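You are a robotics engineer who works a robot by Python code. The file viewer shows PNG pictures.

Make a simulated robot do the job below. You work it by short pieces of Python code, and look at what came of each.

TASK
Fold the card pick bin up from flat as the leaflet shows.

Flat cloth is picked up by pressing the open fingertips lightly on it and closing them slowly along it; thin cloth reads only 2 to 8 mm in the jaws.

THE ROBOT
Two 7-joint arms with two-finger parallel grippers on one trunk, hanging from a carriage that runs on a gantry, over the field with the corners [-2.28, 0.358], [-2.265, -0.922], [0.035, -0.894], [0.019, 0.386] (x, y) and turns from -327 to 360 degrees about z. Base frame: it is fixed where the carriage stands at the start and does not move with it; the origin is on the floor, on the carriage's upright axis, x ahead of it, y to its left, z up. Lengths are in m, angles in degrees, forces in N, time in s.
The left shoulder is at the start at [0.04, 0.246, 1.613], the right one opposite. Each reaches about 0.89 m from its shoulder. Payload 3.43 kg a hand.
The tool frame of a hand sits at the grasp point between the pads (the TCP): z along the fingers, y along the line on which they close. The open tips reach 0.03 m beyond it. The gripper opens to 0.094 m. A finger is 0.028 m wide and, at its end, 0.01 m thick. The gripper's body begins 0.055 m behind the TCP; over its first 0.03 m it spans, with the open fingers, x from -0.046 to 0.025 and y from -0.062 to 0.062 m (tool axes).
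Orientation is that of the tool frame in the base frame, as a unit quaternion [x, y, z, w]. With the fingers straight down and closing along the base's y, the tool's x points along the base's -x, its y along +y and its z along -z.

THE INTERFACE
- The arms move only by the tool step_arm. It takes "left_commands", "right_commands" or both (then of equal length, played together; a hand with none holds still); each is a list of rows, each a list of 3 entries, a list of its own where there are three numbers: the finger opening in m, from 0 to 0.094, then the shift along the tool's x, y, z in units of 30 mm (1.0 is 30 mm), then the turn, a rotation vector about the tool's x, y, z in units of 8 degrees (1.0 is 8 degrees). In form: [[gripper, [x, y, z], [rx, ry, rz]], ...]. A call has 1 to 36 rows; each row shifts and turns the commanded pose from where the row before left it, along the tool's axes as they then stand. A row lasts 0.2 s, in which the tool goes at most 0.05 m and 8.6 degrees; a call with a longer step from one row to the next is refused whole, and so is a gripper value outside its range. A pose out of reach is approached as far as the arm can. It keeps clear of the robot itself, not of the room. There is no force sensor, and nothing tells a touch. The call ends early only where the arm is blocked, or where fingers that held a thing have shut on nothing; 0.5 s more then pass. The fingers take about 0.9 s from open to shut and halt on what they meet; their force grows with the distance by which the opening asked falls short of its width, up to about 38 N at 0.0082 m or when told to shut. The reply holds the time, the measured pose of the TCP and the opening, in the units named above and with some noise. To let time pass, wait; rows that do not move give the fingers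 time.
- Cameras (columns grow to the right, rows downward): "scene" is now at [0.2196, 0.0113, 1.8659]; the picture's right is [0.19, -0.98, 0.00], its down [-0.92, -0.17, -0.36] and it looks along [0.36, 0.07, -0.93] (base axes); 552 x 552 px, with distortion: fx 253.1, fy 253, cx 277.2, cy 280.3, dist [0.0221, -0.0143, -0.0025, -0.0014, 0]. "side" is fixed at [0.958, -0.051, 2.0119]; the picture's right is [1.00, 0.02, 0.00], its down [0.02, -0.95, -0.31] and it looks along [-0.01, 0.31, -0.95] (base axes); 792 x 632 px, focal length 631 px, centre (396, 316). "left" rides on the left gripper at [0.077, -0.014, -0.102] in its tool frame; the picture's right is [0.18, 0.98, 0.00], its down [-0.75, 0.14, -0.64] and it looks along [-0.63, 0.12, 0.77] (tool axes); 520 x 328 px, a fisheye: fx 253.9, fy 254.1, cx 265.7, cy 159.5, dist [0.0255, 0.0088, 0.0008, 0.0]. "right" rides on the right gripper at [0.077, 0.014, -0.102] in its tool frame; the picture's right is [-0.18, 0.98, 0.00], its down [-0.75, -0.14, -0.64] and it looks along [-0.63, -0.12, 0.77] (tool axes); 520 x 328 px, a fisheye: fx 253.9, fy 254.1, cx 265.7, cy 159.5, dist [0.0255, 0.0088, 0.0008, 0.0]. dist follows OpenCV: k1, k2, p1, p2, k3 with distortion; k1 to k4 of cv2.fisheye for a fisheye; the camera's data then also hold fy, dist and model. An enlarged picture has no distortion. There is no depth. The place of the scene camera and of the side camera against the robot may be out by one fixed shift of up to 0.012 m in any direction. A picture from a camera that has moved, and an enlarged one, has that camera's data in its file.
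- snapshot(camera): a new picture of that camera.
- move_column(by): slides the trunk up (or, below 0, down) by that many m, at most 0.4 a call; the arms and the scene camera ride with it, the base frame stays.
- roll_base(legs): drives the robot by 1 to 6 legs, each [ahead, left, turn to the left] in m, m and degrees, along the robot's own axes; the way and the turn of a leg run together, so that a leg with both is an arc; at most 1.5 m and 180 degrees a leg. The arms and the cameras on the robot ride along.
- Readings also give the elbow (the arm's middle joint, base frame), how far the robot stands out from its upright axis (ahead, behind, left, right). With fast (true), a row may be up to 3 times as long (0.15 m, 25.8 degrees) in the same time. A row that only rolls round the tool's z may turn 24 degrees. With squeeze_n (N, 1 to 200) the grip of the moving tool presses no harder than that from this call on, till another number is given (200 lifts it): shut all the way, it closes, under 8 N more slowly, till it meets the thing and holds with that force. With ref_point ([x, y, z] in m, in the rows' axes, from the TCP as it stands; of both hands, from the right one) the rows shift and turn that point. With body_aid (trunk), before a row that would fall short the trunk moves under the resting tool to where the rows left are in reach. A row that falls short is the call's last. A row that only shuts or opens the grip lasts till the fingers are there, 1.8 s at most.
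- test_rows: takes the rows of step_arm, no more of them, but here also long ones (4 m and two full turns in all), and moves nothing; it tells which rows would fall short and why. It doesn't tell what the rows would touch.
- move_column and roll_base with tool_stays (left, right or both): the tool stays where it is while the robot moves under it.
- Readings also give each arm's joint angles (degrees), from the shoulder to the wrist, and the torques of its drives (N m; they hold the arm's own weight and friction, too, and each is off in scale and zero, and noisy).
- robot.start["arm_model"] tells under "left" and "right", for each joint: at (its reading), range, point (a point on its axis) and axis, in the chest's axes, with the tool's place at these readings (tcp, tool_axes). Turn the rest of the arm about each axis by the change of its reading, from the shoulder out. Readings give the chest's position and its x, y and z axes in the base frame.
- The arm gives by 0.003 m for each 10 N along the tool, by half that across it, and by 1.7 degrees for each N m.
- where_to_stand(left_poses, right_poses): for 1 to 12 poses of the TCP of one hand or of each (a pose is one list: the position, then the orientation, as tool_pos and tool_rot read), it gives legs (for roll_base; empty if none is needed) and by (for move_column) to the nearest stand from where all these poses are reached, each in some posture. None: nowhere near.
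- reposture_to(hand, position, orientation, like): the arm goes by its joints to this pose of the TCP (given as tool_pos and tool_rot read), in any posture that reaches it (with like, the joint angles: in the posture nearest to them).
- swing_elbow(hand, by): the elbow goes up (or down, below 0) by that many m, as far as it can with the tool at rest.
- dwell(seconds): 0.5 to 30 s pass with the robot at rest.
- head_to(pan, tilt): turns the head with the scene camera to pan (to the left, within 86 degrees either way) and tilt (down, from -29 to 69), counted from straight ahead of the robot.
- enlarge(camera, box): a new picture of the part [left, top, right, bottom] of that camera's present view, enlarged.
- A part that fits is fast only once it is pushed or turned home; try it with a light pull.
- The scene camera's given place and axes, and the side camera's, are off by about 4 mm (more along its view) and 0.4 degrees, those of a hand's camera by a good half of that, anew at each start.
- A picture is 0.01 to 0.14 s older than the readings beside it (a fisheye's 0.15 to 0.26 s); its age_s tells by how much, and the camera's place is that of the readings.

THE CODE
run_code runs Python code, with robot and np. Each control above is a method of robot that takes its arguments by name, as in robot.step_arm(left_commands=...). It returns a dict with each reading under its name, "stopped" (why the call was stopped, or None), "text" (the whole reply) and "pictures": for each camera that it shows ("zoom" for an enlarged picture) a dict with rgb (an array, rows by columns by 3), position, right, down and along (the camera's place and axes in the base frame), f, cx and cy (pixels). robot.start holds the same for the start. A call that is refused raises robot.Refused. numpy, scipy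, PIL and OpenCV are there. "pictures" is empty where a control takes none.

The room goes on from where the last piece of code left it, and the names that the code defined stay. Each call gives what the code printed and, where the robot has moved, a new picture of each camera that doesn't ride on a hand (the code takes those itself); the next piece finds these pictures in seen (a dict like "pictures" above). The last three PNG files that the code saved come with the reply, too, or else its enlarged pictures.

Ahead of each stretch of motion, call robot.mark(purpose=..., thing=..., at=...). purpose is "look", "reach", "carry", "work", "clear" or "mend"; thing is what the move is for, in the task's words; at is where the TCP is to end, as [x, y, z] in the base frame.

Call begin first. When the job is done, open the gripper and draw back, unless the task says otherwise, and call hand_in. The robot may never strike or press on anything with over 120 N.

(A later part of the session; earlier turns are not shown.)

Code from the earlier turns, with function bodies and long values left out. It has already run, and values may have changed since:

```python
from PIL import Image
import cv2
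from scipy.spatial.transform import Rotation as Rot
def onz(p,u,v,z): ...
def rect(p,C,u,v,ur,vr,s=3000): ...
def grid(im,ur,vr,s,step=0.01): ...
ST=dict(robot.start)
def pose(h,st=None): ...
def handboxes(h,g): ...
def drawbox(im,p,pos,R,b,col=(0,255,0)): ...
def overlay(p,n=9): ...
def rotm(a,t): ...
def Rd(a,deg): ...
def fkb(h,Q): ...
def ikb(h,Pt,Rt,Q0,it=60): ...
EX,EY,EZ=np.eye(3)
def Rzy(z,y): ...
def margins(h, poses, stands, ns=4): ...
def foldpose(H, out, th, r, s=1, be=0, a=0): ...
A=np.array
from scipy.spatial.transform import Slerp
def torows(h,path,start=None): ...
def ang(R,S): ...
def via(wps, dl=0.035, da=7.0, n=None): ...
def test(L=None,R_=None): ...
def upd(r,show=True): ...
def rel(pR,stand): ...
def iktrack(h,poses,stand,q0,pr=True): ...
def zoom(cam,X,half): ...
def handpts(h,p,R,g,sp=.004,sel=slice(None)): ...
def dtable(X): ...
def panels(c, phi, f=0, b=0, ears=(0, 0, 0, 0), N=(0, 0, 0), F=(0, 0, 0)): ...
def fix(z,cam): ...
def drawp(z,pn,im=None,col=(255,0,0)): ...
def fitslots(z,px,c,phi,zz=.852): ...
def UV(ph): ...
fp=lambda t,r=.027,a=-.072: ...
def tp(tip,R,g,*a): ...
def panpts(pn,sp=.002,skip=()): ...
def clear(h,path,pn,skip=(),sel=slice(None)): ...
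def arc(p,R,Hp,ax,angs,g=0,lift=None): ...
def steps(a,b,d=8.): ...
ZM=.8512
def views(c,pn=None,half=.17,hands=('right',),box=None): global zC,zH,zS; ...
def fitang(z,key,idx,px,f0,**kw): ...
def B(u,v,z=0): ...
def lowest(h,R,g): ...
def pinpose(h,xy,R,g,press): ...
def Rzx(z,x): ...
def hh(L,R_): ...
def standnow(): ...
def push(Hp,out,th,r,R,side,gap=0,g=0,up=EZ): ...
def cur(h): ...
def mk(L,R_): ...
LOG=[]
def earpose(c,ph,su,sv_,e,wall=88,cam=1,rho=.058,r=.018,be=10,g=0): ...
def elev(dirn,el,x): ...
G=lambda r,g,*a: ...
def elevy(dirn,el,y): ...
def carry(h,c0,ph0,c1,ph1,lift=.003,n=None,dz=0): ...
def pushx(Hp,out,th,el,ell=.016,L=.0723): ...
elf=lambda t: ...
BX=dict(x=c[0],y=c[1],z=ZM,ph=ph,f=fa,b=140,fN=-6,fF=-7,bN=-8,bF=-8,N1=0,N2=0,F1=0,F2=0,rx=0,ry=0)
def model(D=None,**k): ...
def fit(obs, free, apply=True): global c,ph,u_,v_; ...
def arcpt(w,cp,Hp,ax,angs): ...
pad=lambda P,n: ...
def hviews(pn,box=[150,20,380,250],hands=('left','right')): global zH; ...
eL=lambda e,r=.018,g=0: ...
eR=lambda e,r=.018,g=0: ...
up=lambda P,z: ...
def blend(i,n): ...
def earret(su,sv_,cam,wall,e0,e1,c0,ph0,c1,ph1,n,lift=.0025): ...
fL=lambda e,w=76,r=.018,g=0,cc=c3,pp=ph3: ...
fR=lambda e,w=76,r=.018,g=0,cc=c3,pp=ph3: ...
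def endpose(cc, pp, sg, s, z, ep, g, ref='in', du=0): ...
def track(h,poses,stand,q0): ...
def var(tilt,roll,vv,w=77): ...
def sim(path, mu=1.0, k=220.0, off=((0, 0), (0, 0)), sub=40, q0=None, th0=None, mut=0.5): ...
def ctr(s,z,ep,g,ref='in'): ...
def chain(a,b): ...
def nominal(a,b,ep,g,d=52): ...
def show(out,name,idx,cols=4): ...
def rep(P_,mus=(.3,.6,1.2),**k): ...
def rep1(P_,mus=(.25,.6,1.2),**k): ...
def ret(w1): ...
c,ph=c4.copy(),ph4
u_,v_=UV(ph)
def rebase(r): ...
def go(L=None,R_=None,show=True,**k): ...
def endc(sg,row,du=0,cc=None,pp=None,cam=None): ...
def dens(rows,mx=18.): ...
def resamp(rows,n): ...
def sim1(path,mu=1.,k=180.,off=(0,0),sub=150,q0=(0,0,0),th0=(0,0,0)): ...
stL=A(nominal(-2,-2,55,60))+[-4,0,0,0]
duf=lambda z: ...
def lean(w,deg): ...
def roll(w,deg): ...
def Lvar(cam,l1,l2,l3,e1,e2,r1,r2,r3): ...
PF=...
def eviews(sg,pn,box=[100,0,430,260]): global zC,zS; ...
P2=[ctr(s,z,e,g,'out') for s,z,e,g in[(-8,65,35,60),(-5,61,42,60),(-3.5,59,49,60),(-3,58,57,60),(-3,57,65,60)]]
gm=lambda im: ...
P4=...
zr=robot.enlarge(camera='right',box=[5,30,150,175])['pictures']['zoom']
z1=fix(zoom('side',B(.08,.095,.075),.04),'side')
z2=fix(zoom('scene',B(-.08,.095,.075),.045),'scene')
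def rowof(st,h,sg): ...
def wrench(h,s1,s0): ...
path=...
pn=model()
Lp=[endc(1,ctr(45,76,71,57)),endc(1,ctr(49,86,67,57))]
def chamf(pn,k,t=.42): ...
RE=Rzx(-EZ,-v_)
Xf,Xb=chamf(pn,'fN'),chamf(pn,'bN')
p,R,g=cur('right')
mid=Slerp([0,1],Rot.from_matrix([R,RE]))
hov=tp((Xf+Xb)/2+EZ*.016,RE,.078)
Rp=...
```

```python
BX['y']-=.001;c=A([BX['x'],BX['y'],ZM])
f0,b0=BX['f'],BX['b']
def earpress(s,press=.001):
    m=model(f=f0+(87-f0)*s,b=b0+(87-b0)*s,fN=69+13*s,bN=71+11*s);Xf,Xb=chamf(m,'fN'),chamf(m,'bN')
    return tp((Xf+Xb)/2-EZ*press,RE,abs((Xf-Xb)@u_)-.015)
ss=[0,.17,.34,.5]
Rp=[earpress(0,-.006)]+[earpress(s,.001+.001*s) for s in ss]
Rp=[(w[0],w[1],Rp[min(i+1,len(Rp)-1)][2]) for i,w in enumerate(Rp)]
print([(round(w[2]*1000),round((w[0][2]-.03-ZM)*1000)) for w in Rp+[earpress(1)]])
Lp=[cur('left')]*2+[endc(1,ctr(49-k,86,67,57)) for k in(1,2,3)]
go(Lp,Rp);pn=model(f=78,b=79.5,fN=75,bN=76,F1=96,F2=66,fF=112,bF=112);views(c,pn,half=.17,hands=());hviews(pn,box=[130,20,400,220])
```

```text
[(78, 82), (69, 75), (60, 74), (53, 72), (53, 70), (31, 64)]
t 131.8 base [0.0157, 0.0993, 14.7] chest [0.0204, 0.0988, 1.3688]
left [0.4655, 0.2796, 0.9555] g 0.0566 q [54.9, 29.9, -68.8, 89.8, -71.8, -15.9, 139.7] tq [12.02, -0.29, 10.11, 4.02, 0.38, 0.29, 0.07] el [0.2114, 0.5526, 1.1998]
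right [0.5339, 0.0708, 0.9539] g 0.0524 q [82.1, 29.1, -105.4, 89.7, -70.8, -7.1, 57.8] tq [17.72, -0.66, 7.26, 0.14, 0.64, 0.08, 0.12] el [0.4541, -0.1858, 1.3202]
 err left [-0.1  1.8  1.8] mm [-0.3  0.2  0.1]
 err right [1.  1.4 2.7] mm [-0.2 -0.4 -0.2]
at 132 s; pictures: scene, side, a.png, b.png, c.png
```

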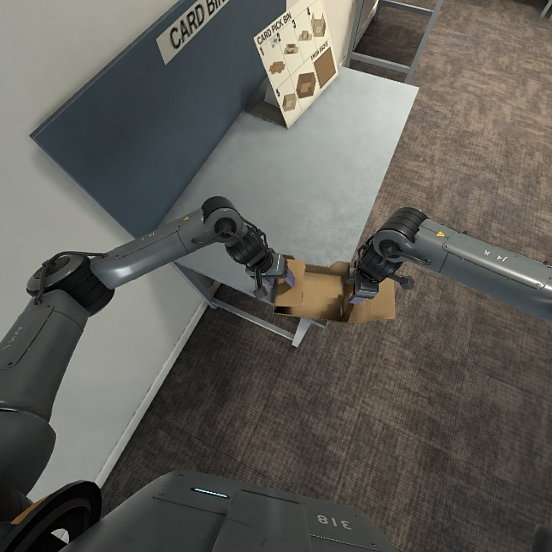

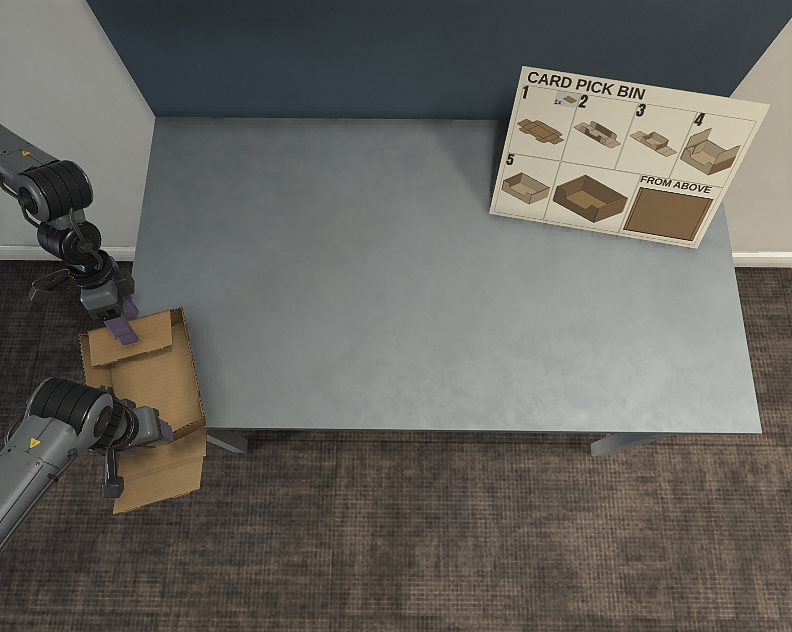

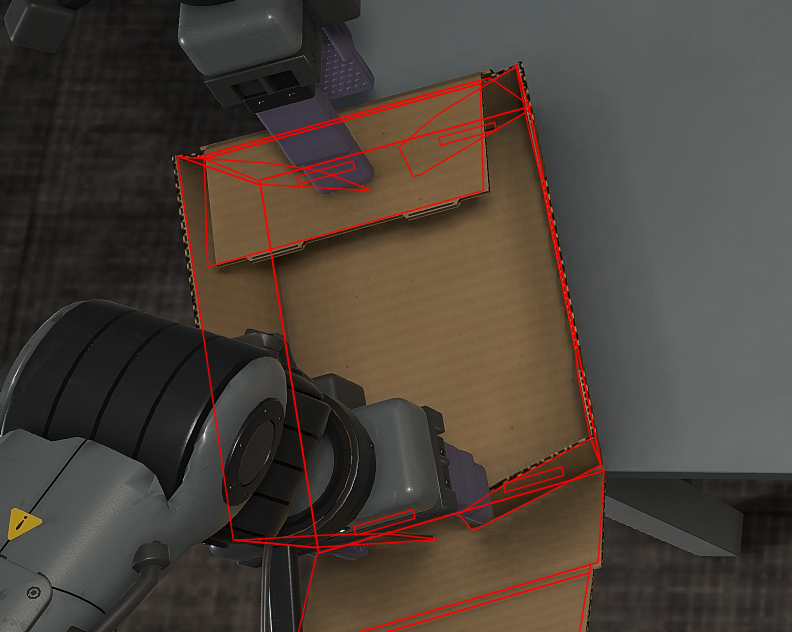

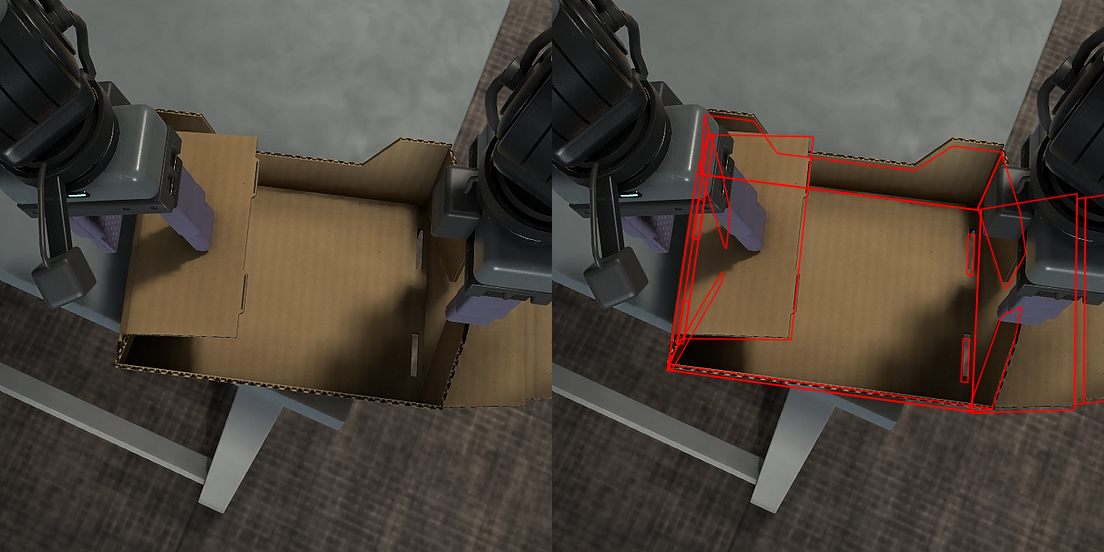

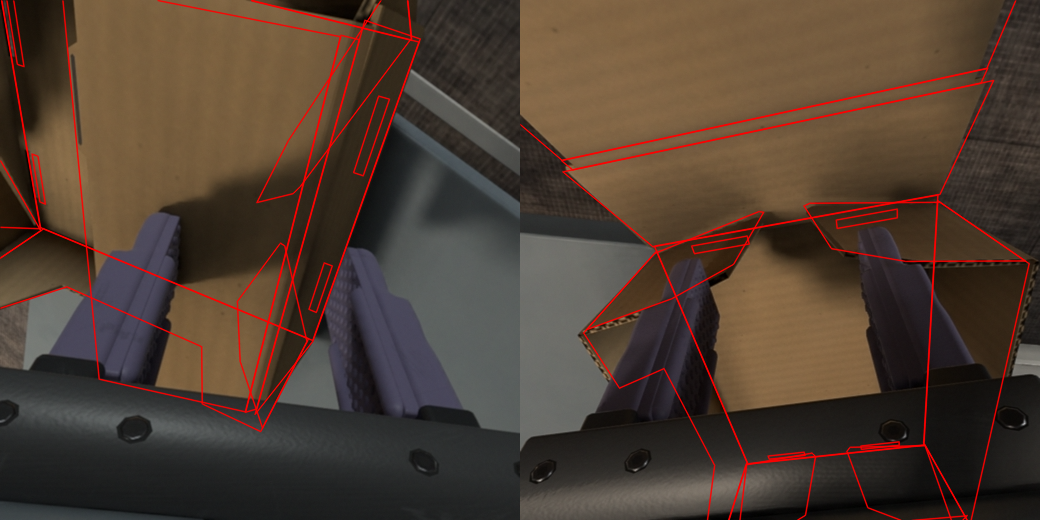

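```python
Rp=[earpress(s,.002) for s in(.55,.72,.89,1.06)]
Rp=[(w[0],w[1],Rp[min(i+1,len(Rp)-1)][2]) for i,w in enumerate(Rp)]
Lp=[endc(1,ctr(46-k*.5,86-k,67+k*.5,57)) for k in(0,1,2,3)]
go(Lp,Rp);BX.update(f=86,b=86,fN=82,bN=82,F1=91,F2=78,fF=95,bF=95);pn=model();views(c,pn,half=.17,hands=());hviews(pn,box=[100,10,430,230])
```

```text
t 133.0 base [0.0157, 0.0993, 14.7] chest [0.0215, 0.1005, 1.3694]
left [0.468, 0.2782, 0.9537] g 0.0567 q [55.4, 29.1, -69.5, 89.4, -72.6, -17.1, 140.5] tq [11.48, -0.15, 10.11, 4.12, 0.24, 0.26, 0.01] el [0.2132, 0.5497, 1.2025]
right [0.5312, 0.076, 0.948] g 0.0303 q [81.4, 28.2, -105.5, 89.0, -70.4, -7.7, 58.1] tq [16.04, -0.63, 6.3, 0.27, 0.55, 0.38, 0.11] el [0.4549, -0.1772, 1.3172]
 err left [ 2.7 -0.6  2. ] mm [-0.1 -0.   0.1]
 err right [1.5 0.6 5.1] mm [-0.2 -0.5 -0.2]
at 133 s; pictures: scene, side, a.png, b.png, c.png
```

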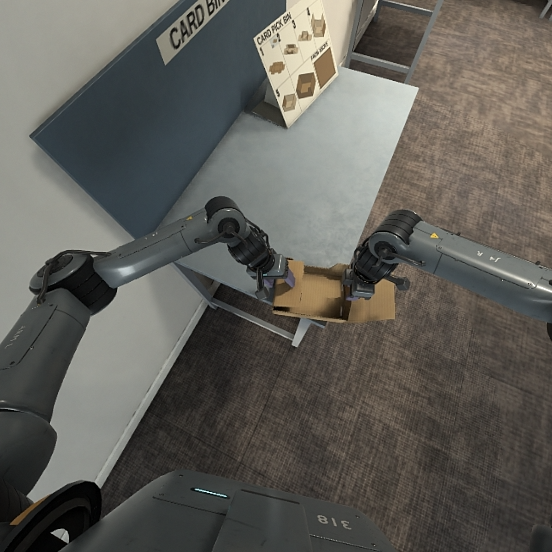

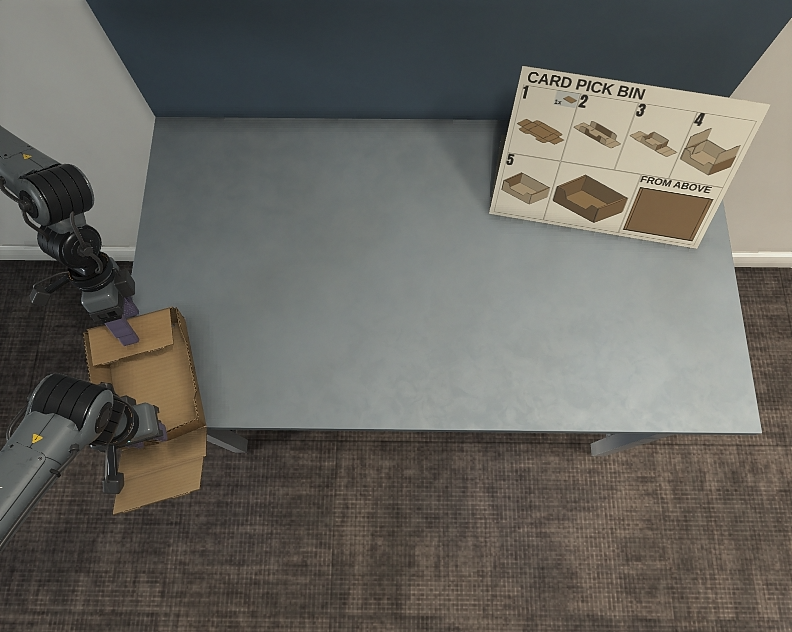

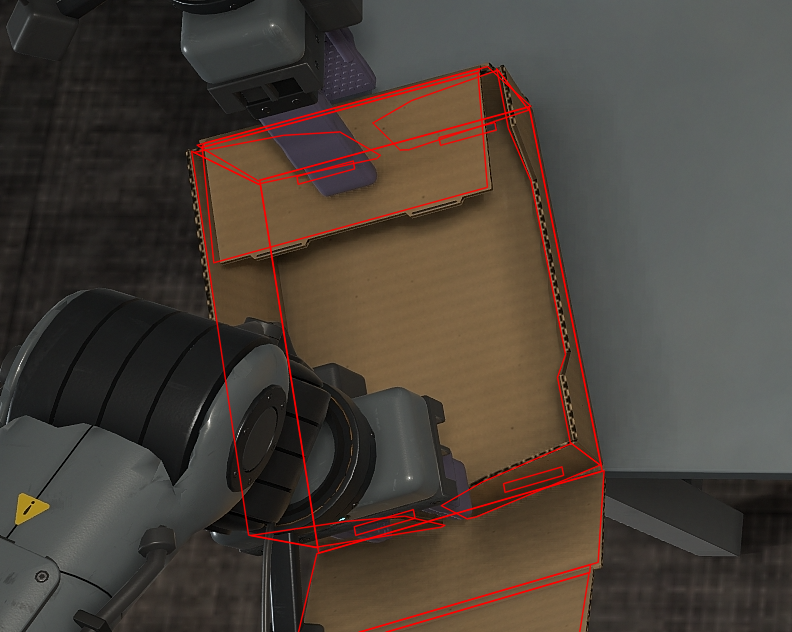

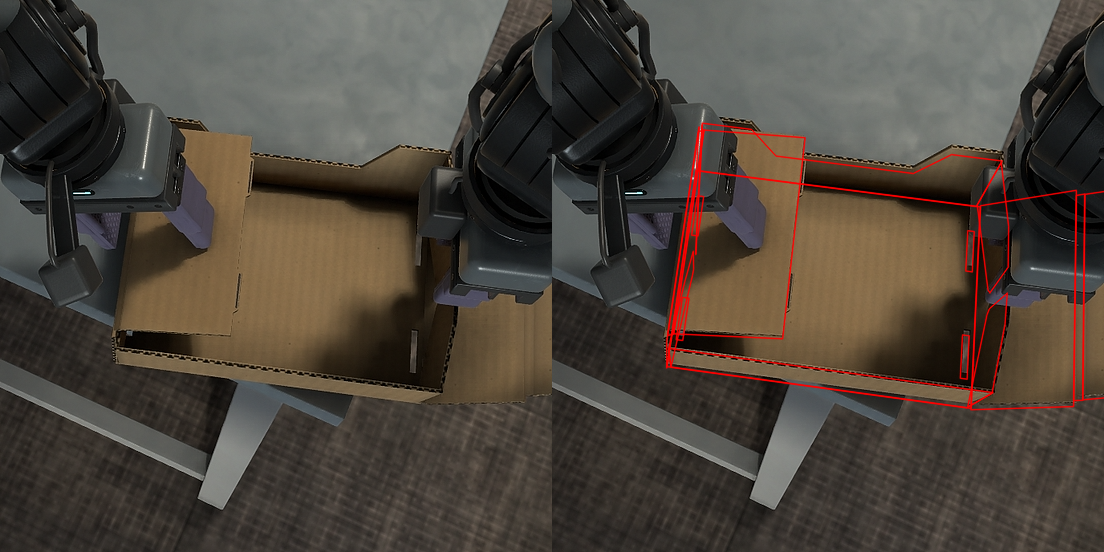

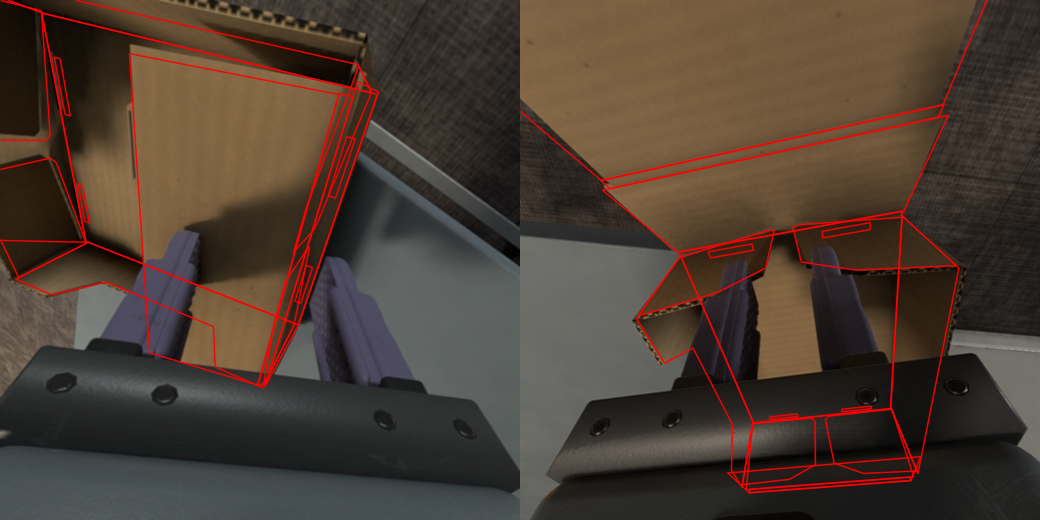

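```python
eviews(1,model())
```

```text
at 133 s; pictures: a.png, b.png, c.png
```

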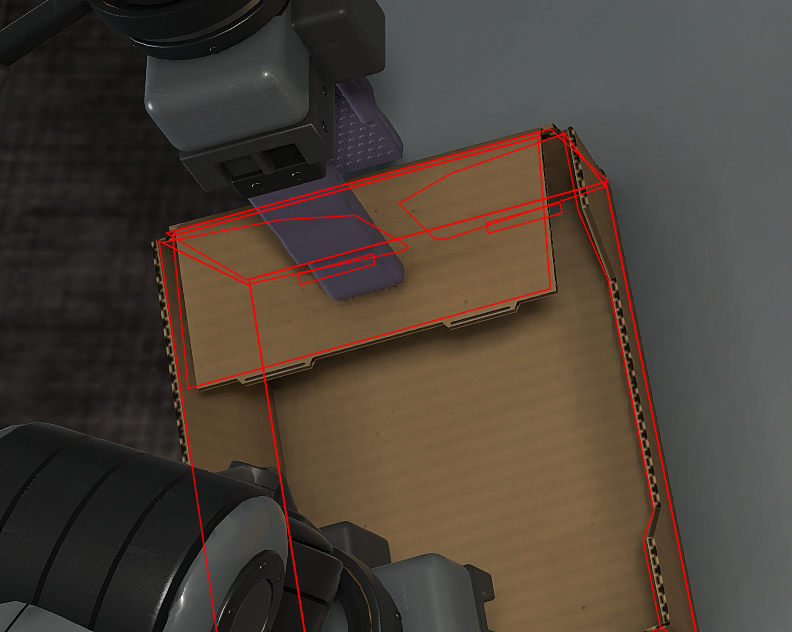

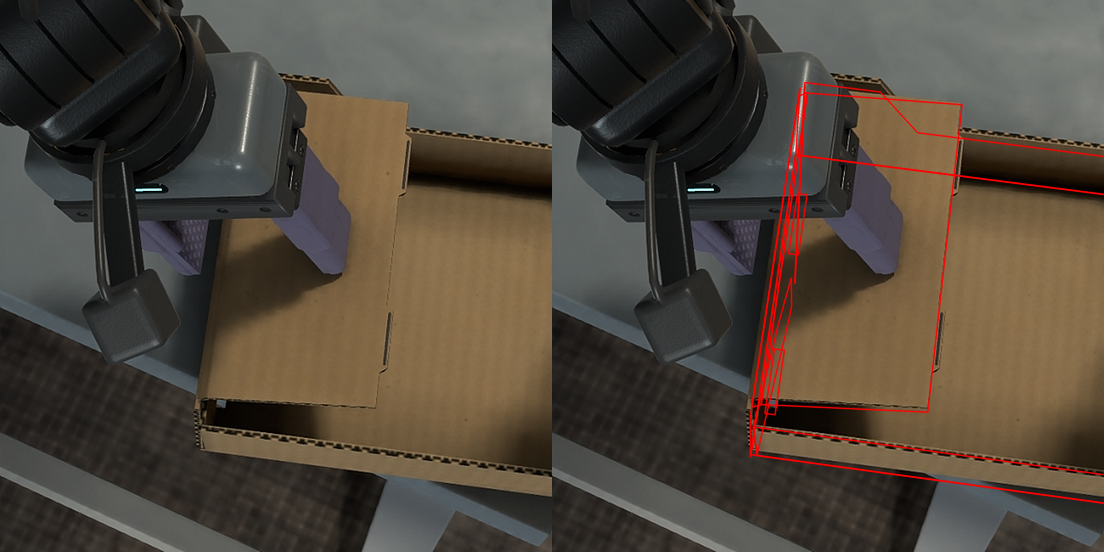

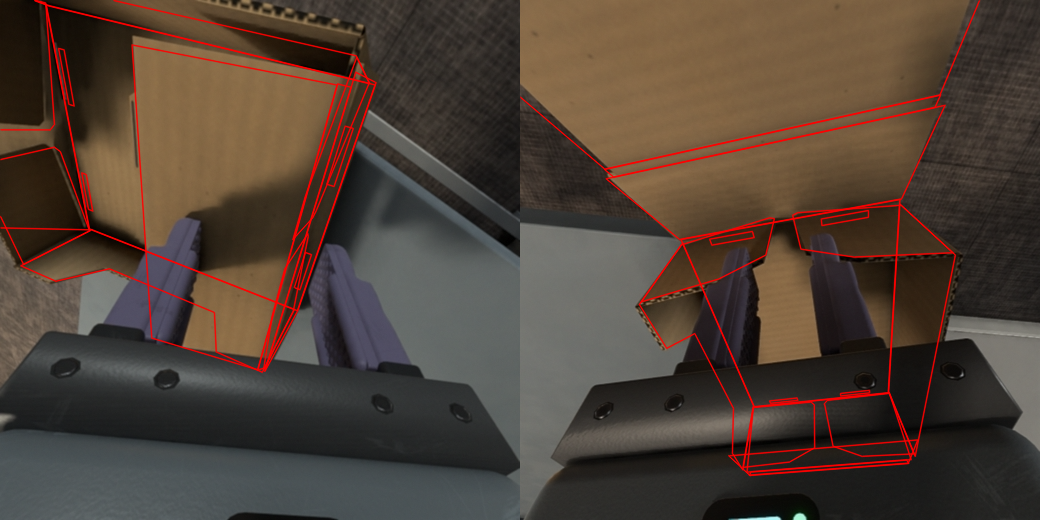

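```python
rows=[ctr(42.5,73,72,54),ctr(41,64,77,51),P4[0]]
Lp=[endc(1,r) for r in rows]
s0=dict(ST)
robot.mark(purpose='work',thing='far inner wall of the card pick bin',at=[float(x) for x in Lp[-1][0]])
go(Lp,None,squeeze_n=30)
print(rowof(ST,'left',1)); wrench('left',ST,s0)
BX.update(F1=90,F2=120)
eviews(1,model())
```

```text
t 134.0 base [0.0156, 0.0993, 14.7] chest [0.0217, 0.1002, 1.3689]
left [0.4692, 0.2706, 0.9344] g 0.0473 q [64.9, 20.1, -83.4, 82.2, -77.2, -19.4, 150.0] tq [12.15, -0.43, 9.11, 1.68, -0.37, -0.01, 0.06] el [0.2647, 0.509, 1.2309]
right [0.5312, 0.0763, 0.948] g 0.03 q [81.4, 28.1, -105.4, 89.1, -70.4, -7.7, 58.2] tq [16.25, 0.34, 6.09, 0.19, 0.29, 0.26, 0.09] el [0.4549, -0.1772, 1.3172]
 err left [ 1.5 -0.5  2.3] mm [-0.4 -0.2  0.2]
 err right [1.5 0.9 5.1] mm [-0.2 -0.4 -0.3]
(array([19.8855, 53.453 , 82.555 , 47.3   ]), np.float64(1.3419017299987857))
push u,v,z 0.9 2.1 -1.6 [1.6411]
push u,v,z 0.9 2.3 -1.4 [1.6844]
at 134 s; pictures: scene, side, a.png, b.png, c.png
```

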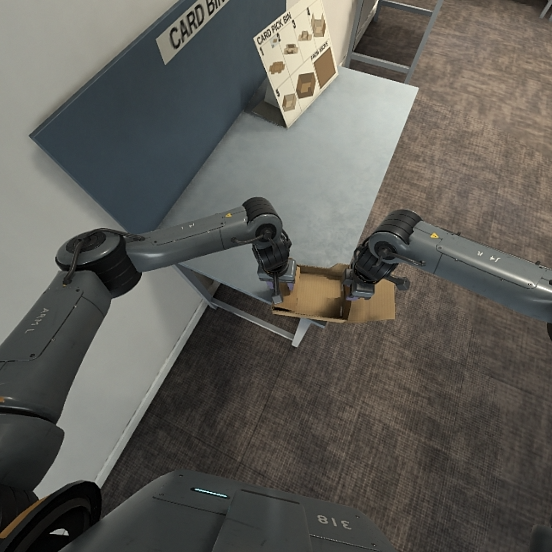

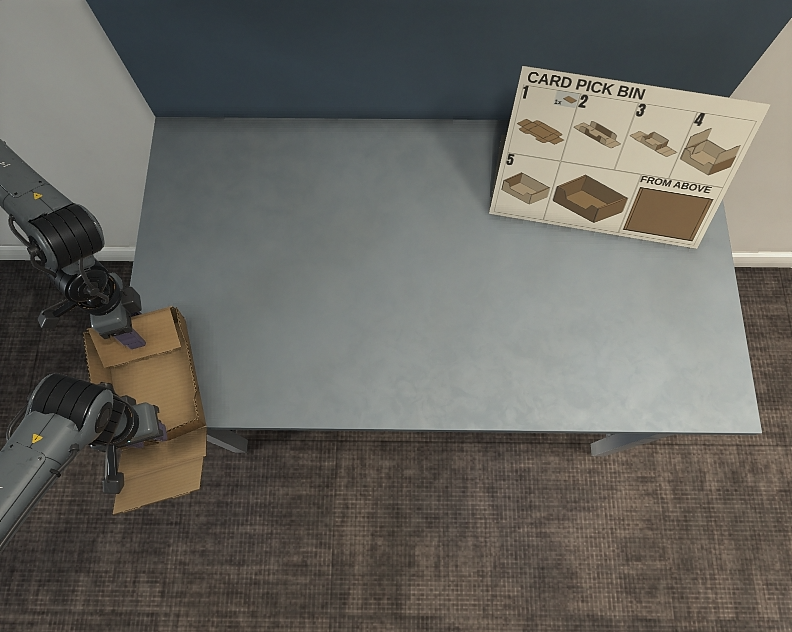

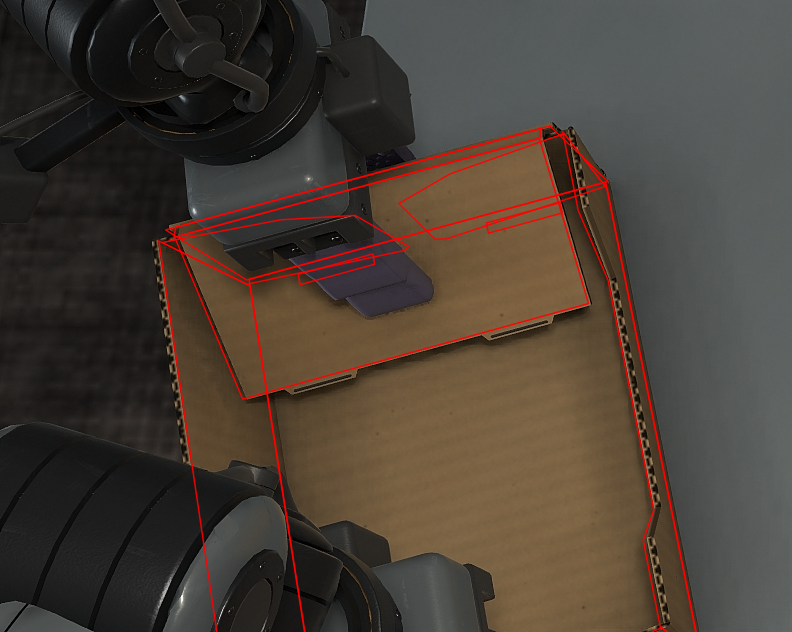

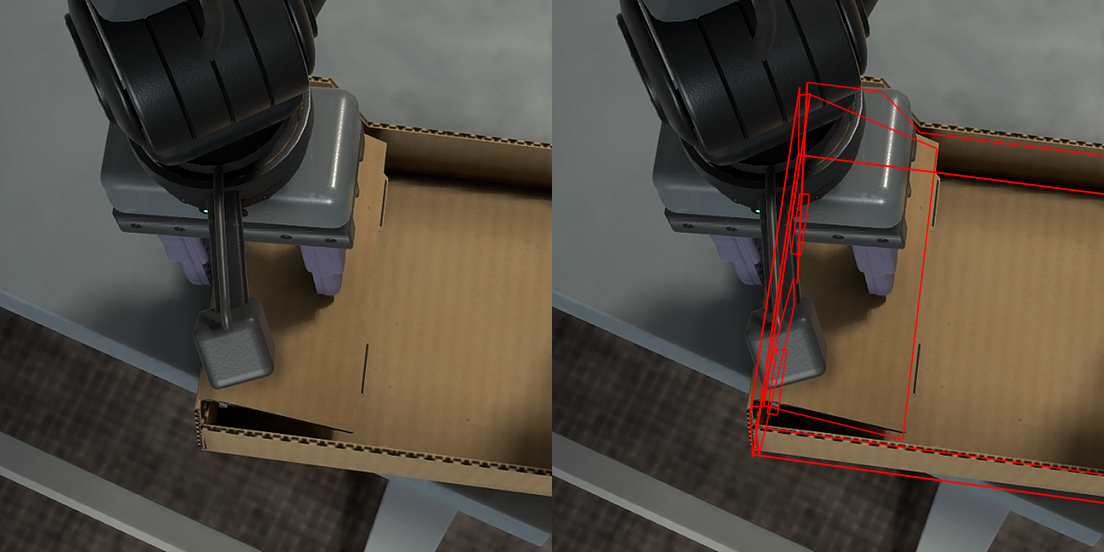

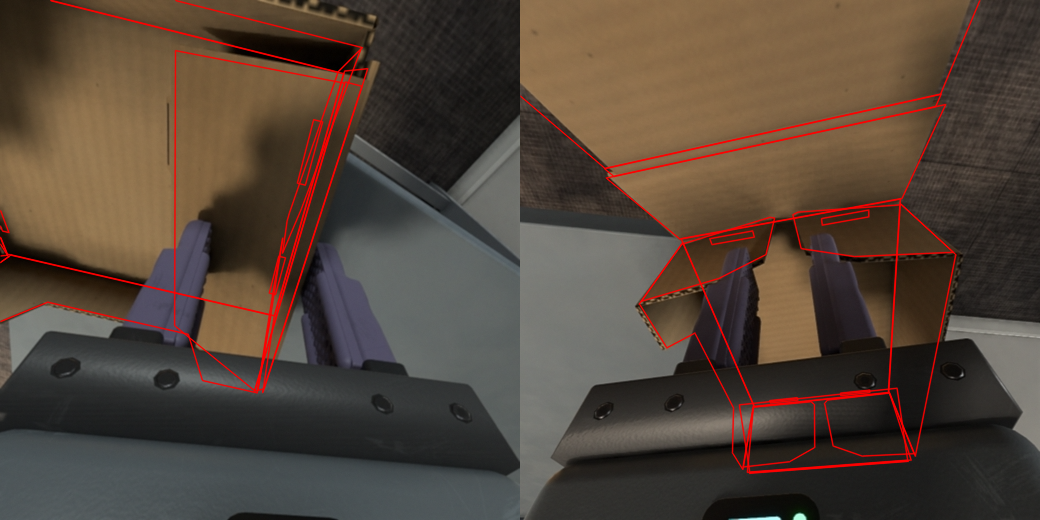

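```python
rows=[(18.5,43,88,44),(17,34,90,40),(14,26,90,34),(10.5,21,90,29)]
Lp=[endc(1,r) for r in rows]
s0=dict(ST)
robot.mark(purpose='work',thing='far inner wall of the card pick bin',at=[float(x) for x in Lp[-1][0]])
go(Lp,None)
print(rowof(ST,'left',1)); wrench('left',ST,s0)
BX.update(F1=90,F2=160)
eviews(1,model())
```

```text
t 135.4 base [0.0157, 0.0993, 14.7] chest [0.0215, 0.0989, 1.3676]
left [0.468, 0.2764, 0.9041] g 0.0295 q [68.4, 14.6, -93.5, 75.9, -75.9, -18.2, 152.6] tq [11.87, -1.64, 9.1, 1.25, -0.03, 0.06, -0.03] el [0.2822, 0.4811, 1.2418]
right [0.5321, 0.0772, 0.949] g 0.0299 q [81.4, 28.2, -105.4, 89.2, -70.4, -7.9, 58.3] tq [15.79, 0.08, 5.93, 0.39, 0.23, 0.34, 0.1] el [0.4527, -0.1739, 1.3132]
 err left [1.7 0.9 1.9] mm [ 0.  -0.2  0.1]
 err right [2.4 1.8 6.1] mm [-0.2 -0.6 -0.2]
(array([10.1252, 22.9002, 89.9652, 29.5   ]), np.float64(2.0002800393657116))
push u,v,z 0.5 -1.4 -1.6 [0.1849]
push u,v,z 0.5 -1.2 -1.6 [0.1899]
at 135 s; pictures: scene, side, a.png, b.png, c.png
```

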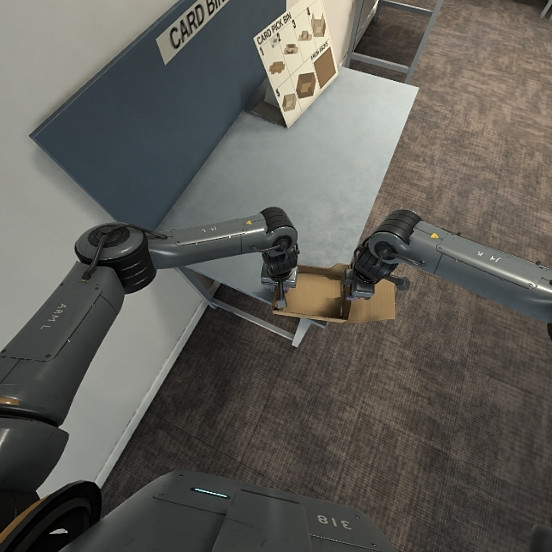

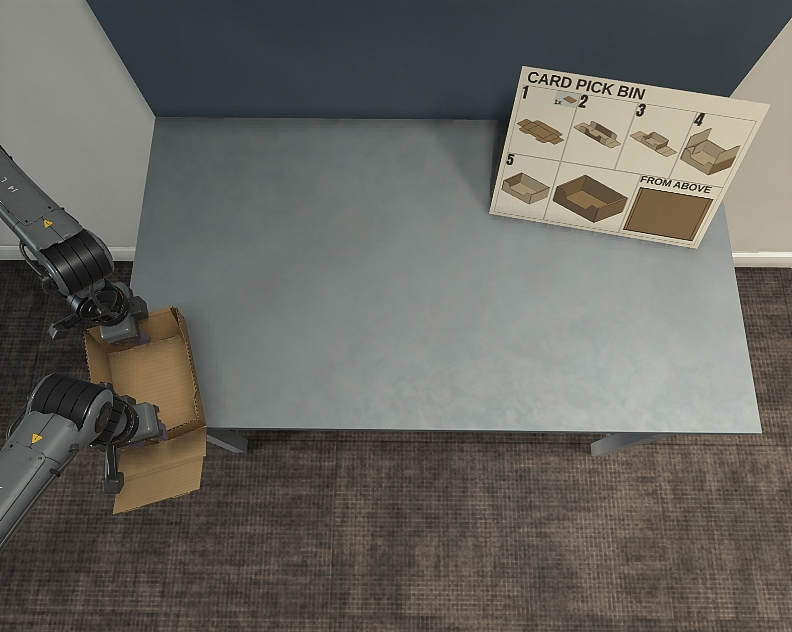

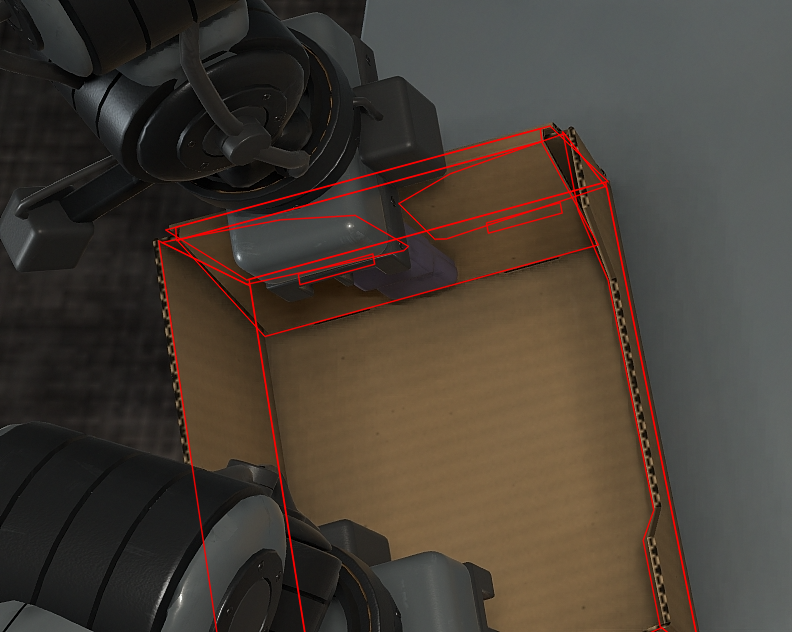

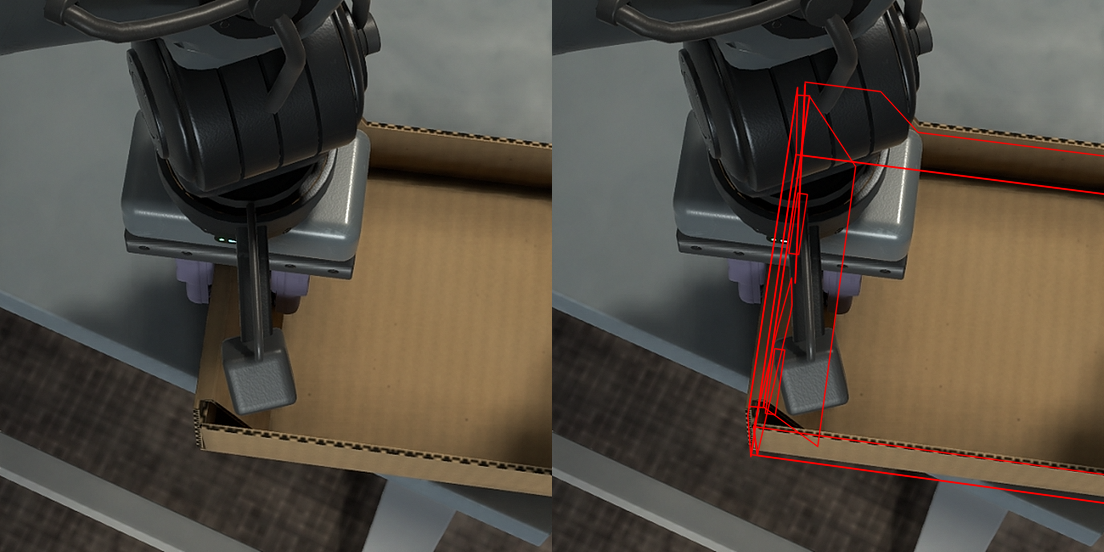

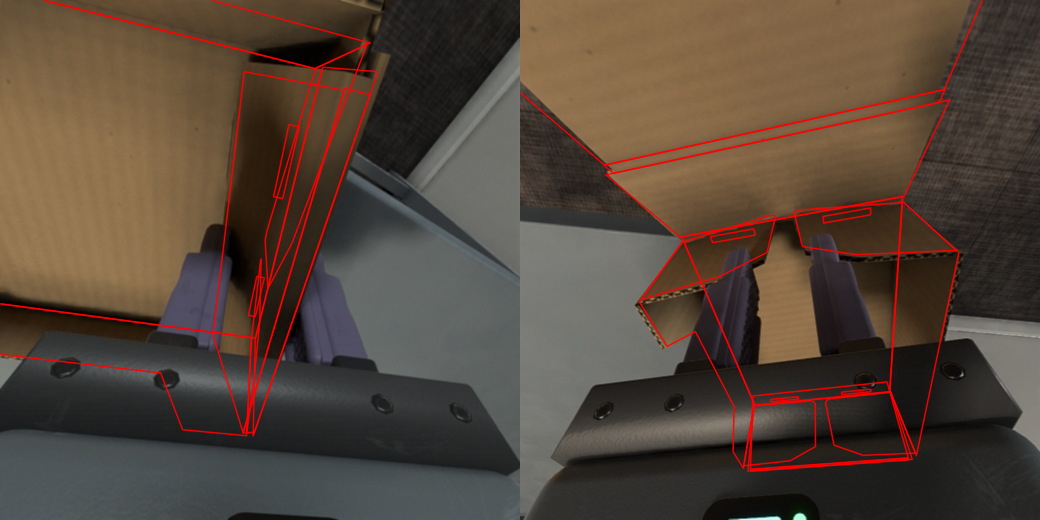

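```python
rows=[(7.5,19,90,21),(4,18,90,13),(3.2,18,90,0)]
Lp=[endc(1,r) for r in rows]; Lp.append(Lp[-1])
s0=dict(ST)
robot.mark(purpose='work',thing='far inner wall of the card pick bin',at=[float(x) for x in Lp[-1][0]])
r=go(Lp,None)
print(r['text'])
print(rowof(ST,'left',1)); wrench('left',ST,s0)
BX.update(F1=90,F2=180)
eviews(1,model())
```

```text
t 136.6 base [0.0157, 0.0993, 14.7] chest [0.0216, 0.0989, 1.3677]
left [0.4669, 0.2825, 0.903] g 0.0138 q [68.1, 15.9, -93.3, 76.8, -75.3, -18.2, 151.9] tq [11.48, -2.02, 7.48, 0.08, -0.29, -0.1, 0.08] el [0.2791, 0.489, 1.2427]
right [0.5321, 0.0772, 0.9489] g 0.0294 q [81.4, 28.2, -105.5, 89.3, -70.3, -7.9, 58.2] tq [16.02, 0.22, 6.0, 0.24, 0.21, 0.37, 0.11] el [0.4527, -0.1739, 1.3132]
 err left [2.8 0.1 3.8] mm [-0.5 -0.3 -0.1]
 err right [2.4 1.8 6. ] mm [-0.1 -0.8 -0.2]
time: 136.6
left_tool_pos: [0.4669, 0.2825, 0.903]
left_tool_rot: [-0.152, 0.988, -0.005, 0.002]
left_gripper_width: 0.0138
left_joint angles: [68.1, 15.9, -93.3, 76.8, -75.3, -18.2, 151.9]
left_joint torques: [11.48, -2.02, 7.48, 0.08, -0.29, -0.1, 0.08]
left_elbow: [0.2791, 0.489, 1.2427]
right_tool_pos: [0.5321, 0.0772, 0.9489]
right_tool_rot: [0.806, -0.592, 0.006, -0.003]
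right_gripper_width: 0.0294
right_joint angles: [81.4, 28.2, -105.5, 89.3, -70.3, -7.9, 58.2]
right_joint torques: [16.02, 0.22, 6.0, 0.24, 0.21, 0.37, 0.11]
right_elbow: [0.4527, -0.1739, 1.3132]
left joints allow a turn about the tool's z of: [350.0, -20.0]
trunk travel left (down, up): [-0.522, 0.259]
robot x, y, heading: [0.0157, 0.0993, 14.7]
stands out: [0.561, 0.094, 0.379, 0.458]
chest position: [0.0216, 0.0989, 1.3677]
chest axes: [[0.9668, 0.2555, 0.001], [-0.2555, 0.9668, -0.0003], [-0.001, 0.0001, 1.0]]
head pan, tilt: [10.7, 68.8]
(array([ 4.2749, 21.8017, 89.3984, 13.8   ]), np.float64(2.749855703720457))
push u,v,z 0.5 0.8 -3.3 [0.5517]
push u,v,z 0.4 1.3 -3.0 [0.6284]
at 137 s; pictures: scene, side, a.png, b.png, c.png
```

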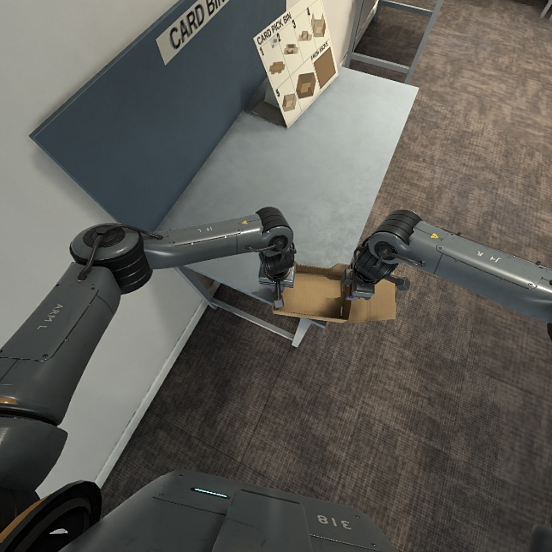

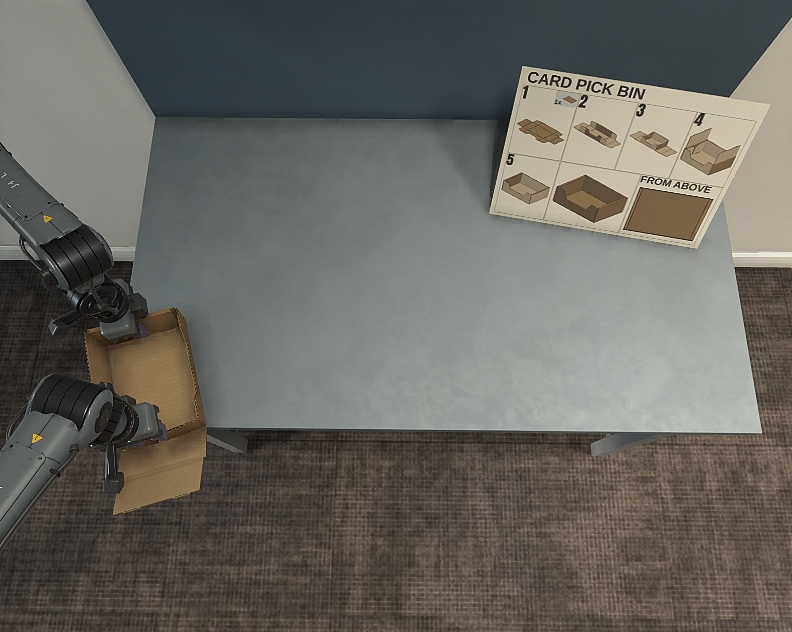

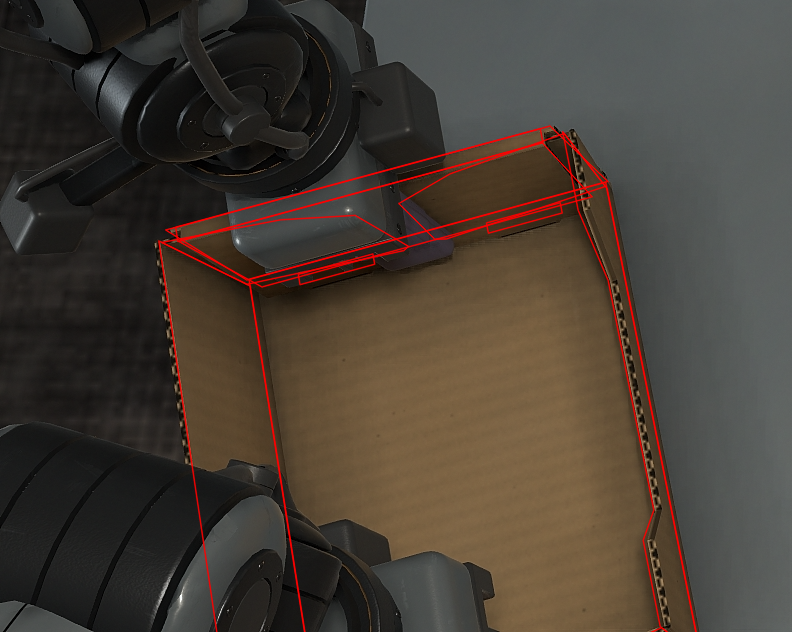

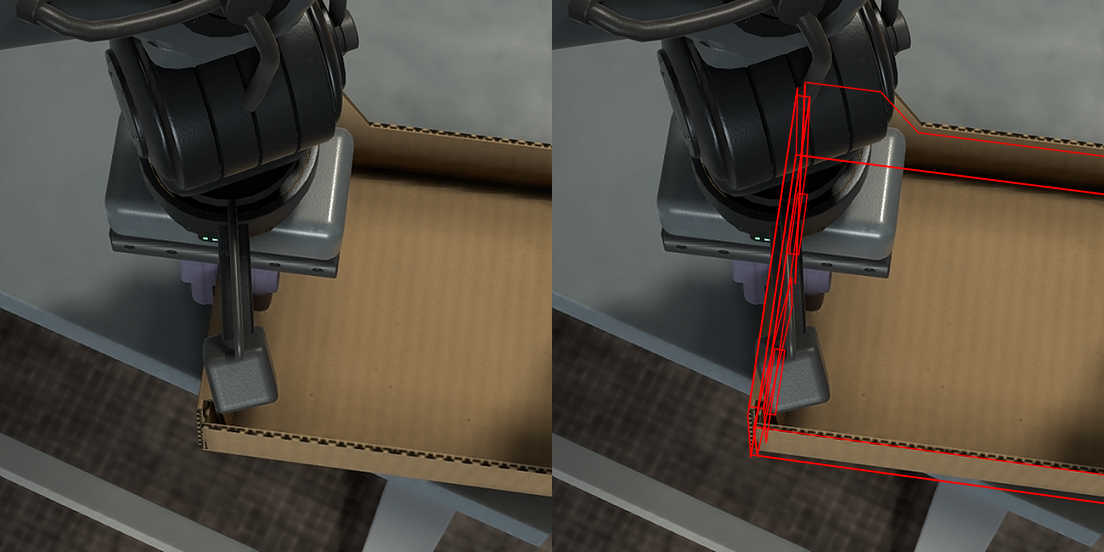

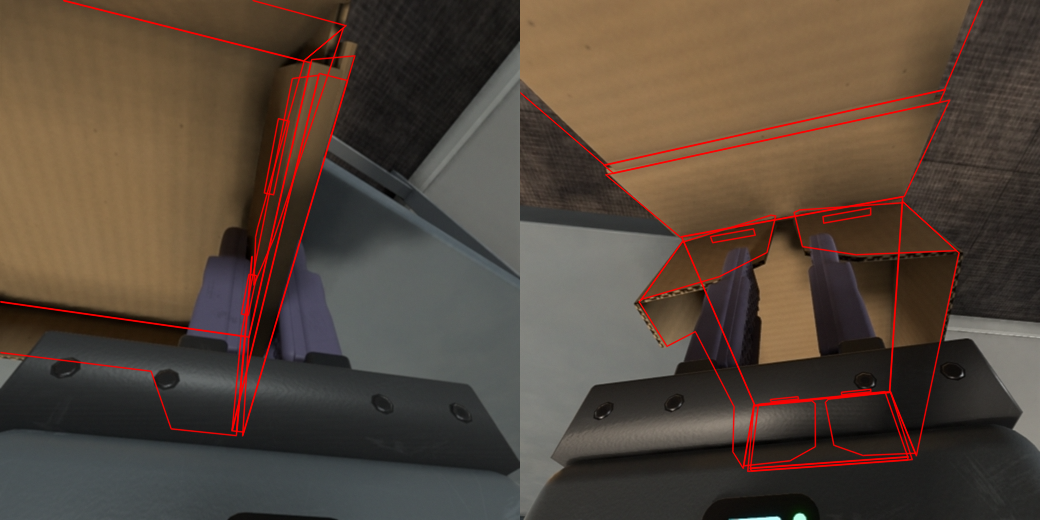

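```python
def tabv(sg,half=.085):
    global zS,zC,zL
    zS=fix(zoom('side',B(0,sg*.10,.02),half),'side')
    im=cv2.resize(gm(zS['rgb']) if 'gm' in globals() else zS['rgb'],None,fx=1.6,fy=1.6,interpolation=cv2.INTER_CUBIC)
    Image.fromarray(im).save('a.png')
    zC=fix(zoom('scene',B(0,sg*.10,.03),.10),'scene');Image.fromarray(cv2.resize(gm(zC['rgb']),None,fx=1.6,fy=1.6,interpolation=cv2.INTER_CUBIC)).save('b.png')
tabv(1)
zL=robot.enlarge(camera='left',box=[225,0,345,180])['pictures']['zoom'];Image.fromarray(cv2.resize(gm(zL['rgb']),None,fx=1.8,fy=1.8,interpolation=cv2.INTER_CUBIC)).save('c.png')
```

```text
at 137 s; pictures: a.png, b.png, c.png
```

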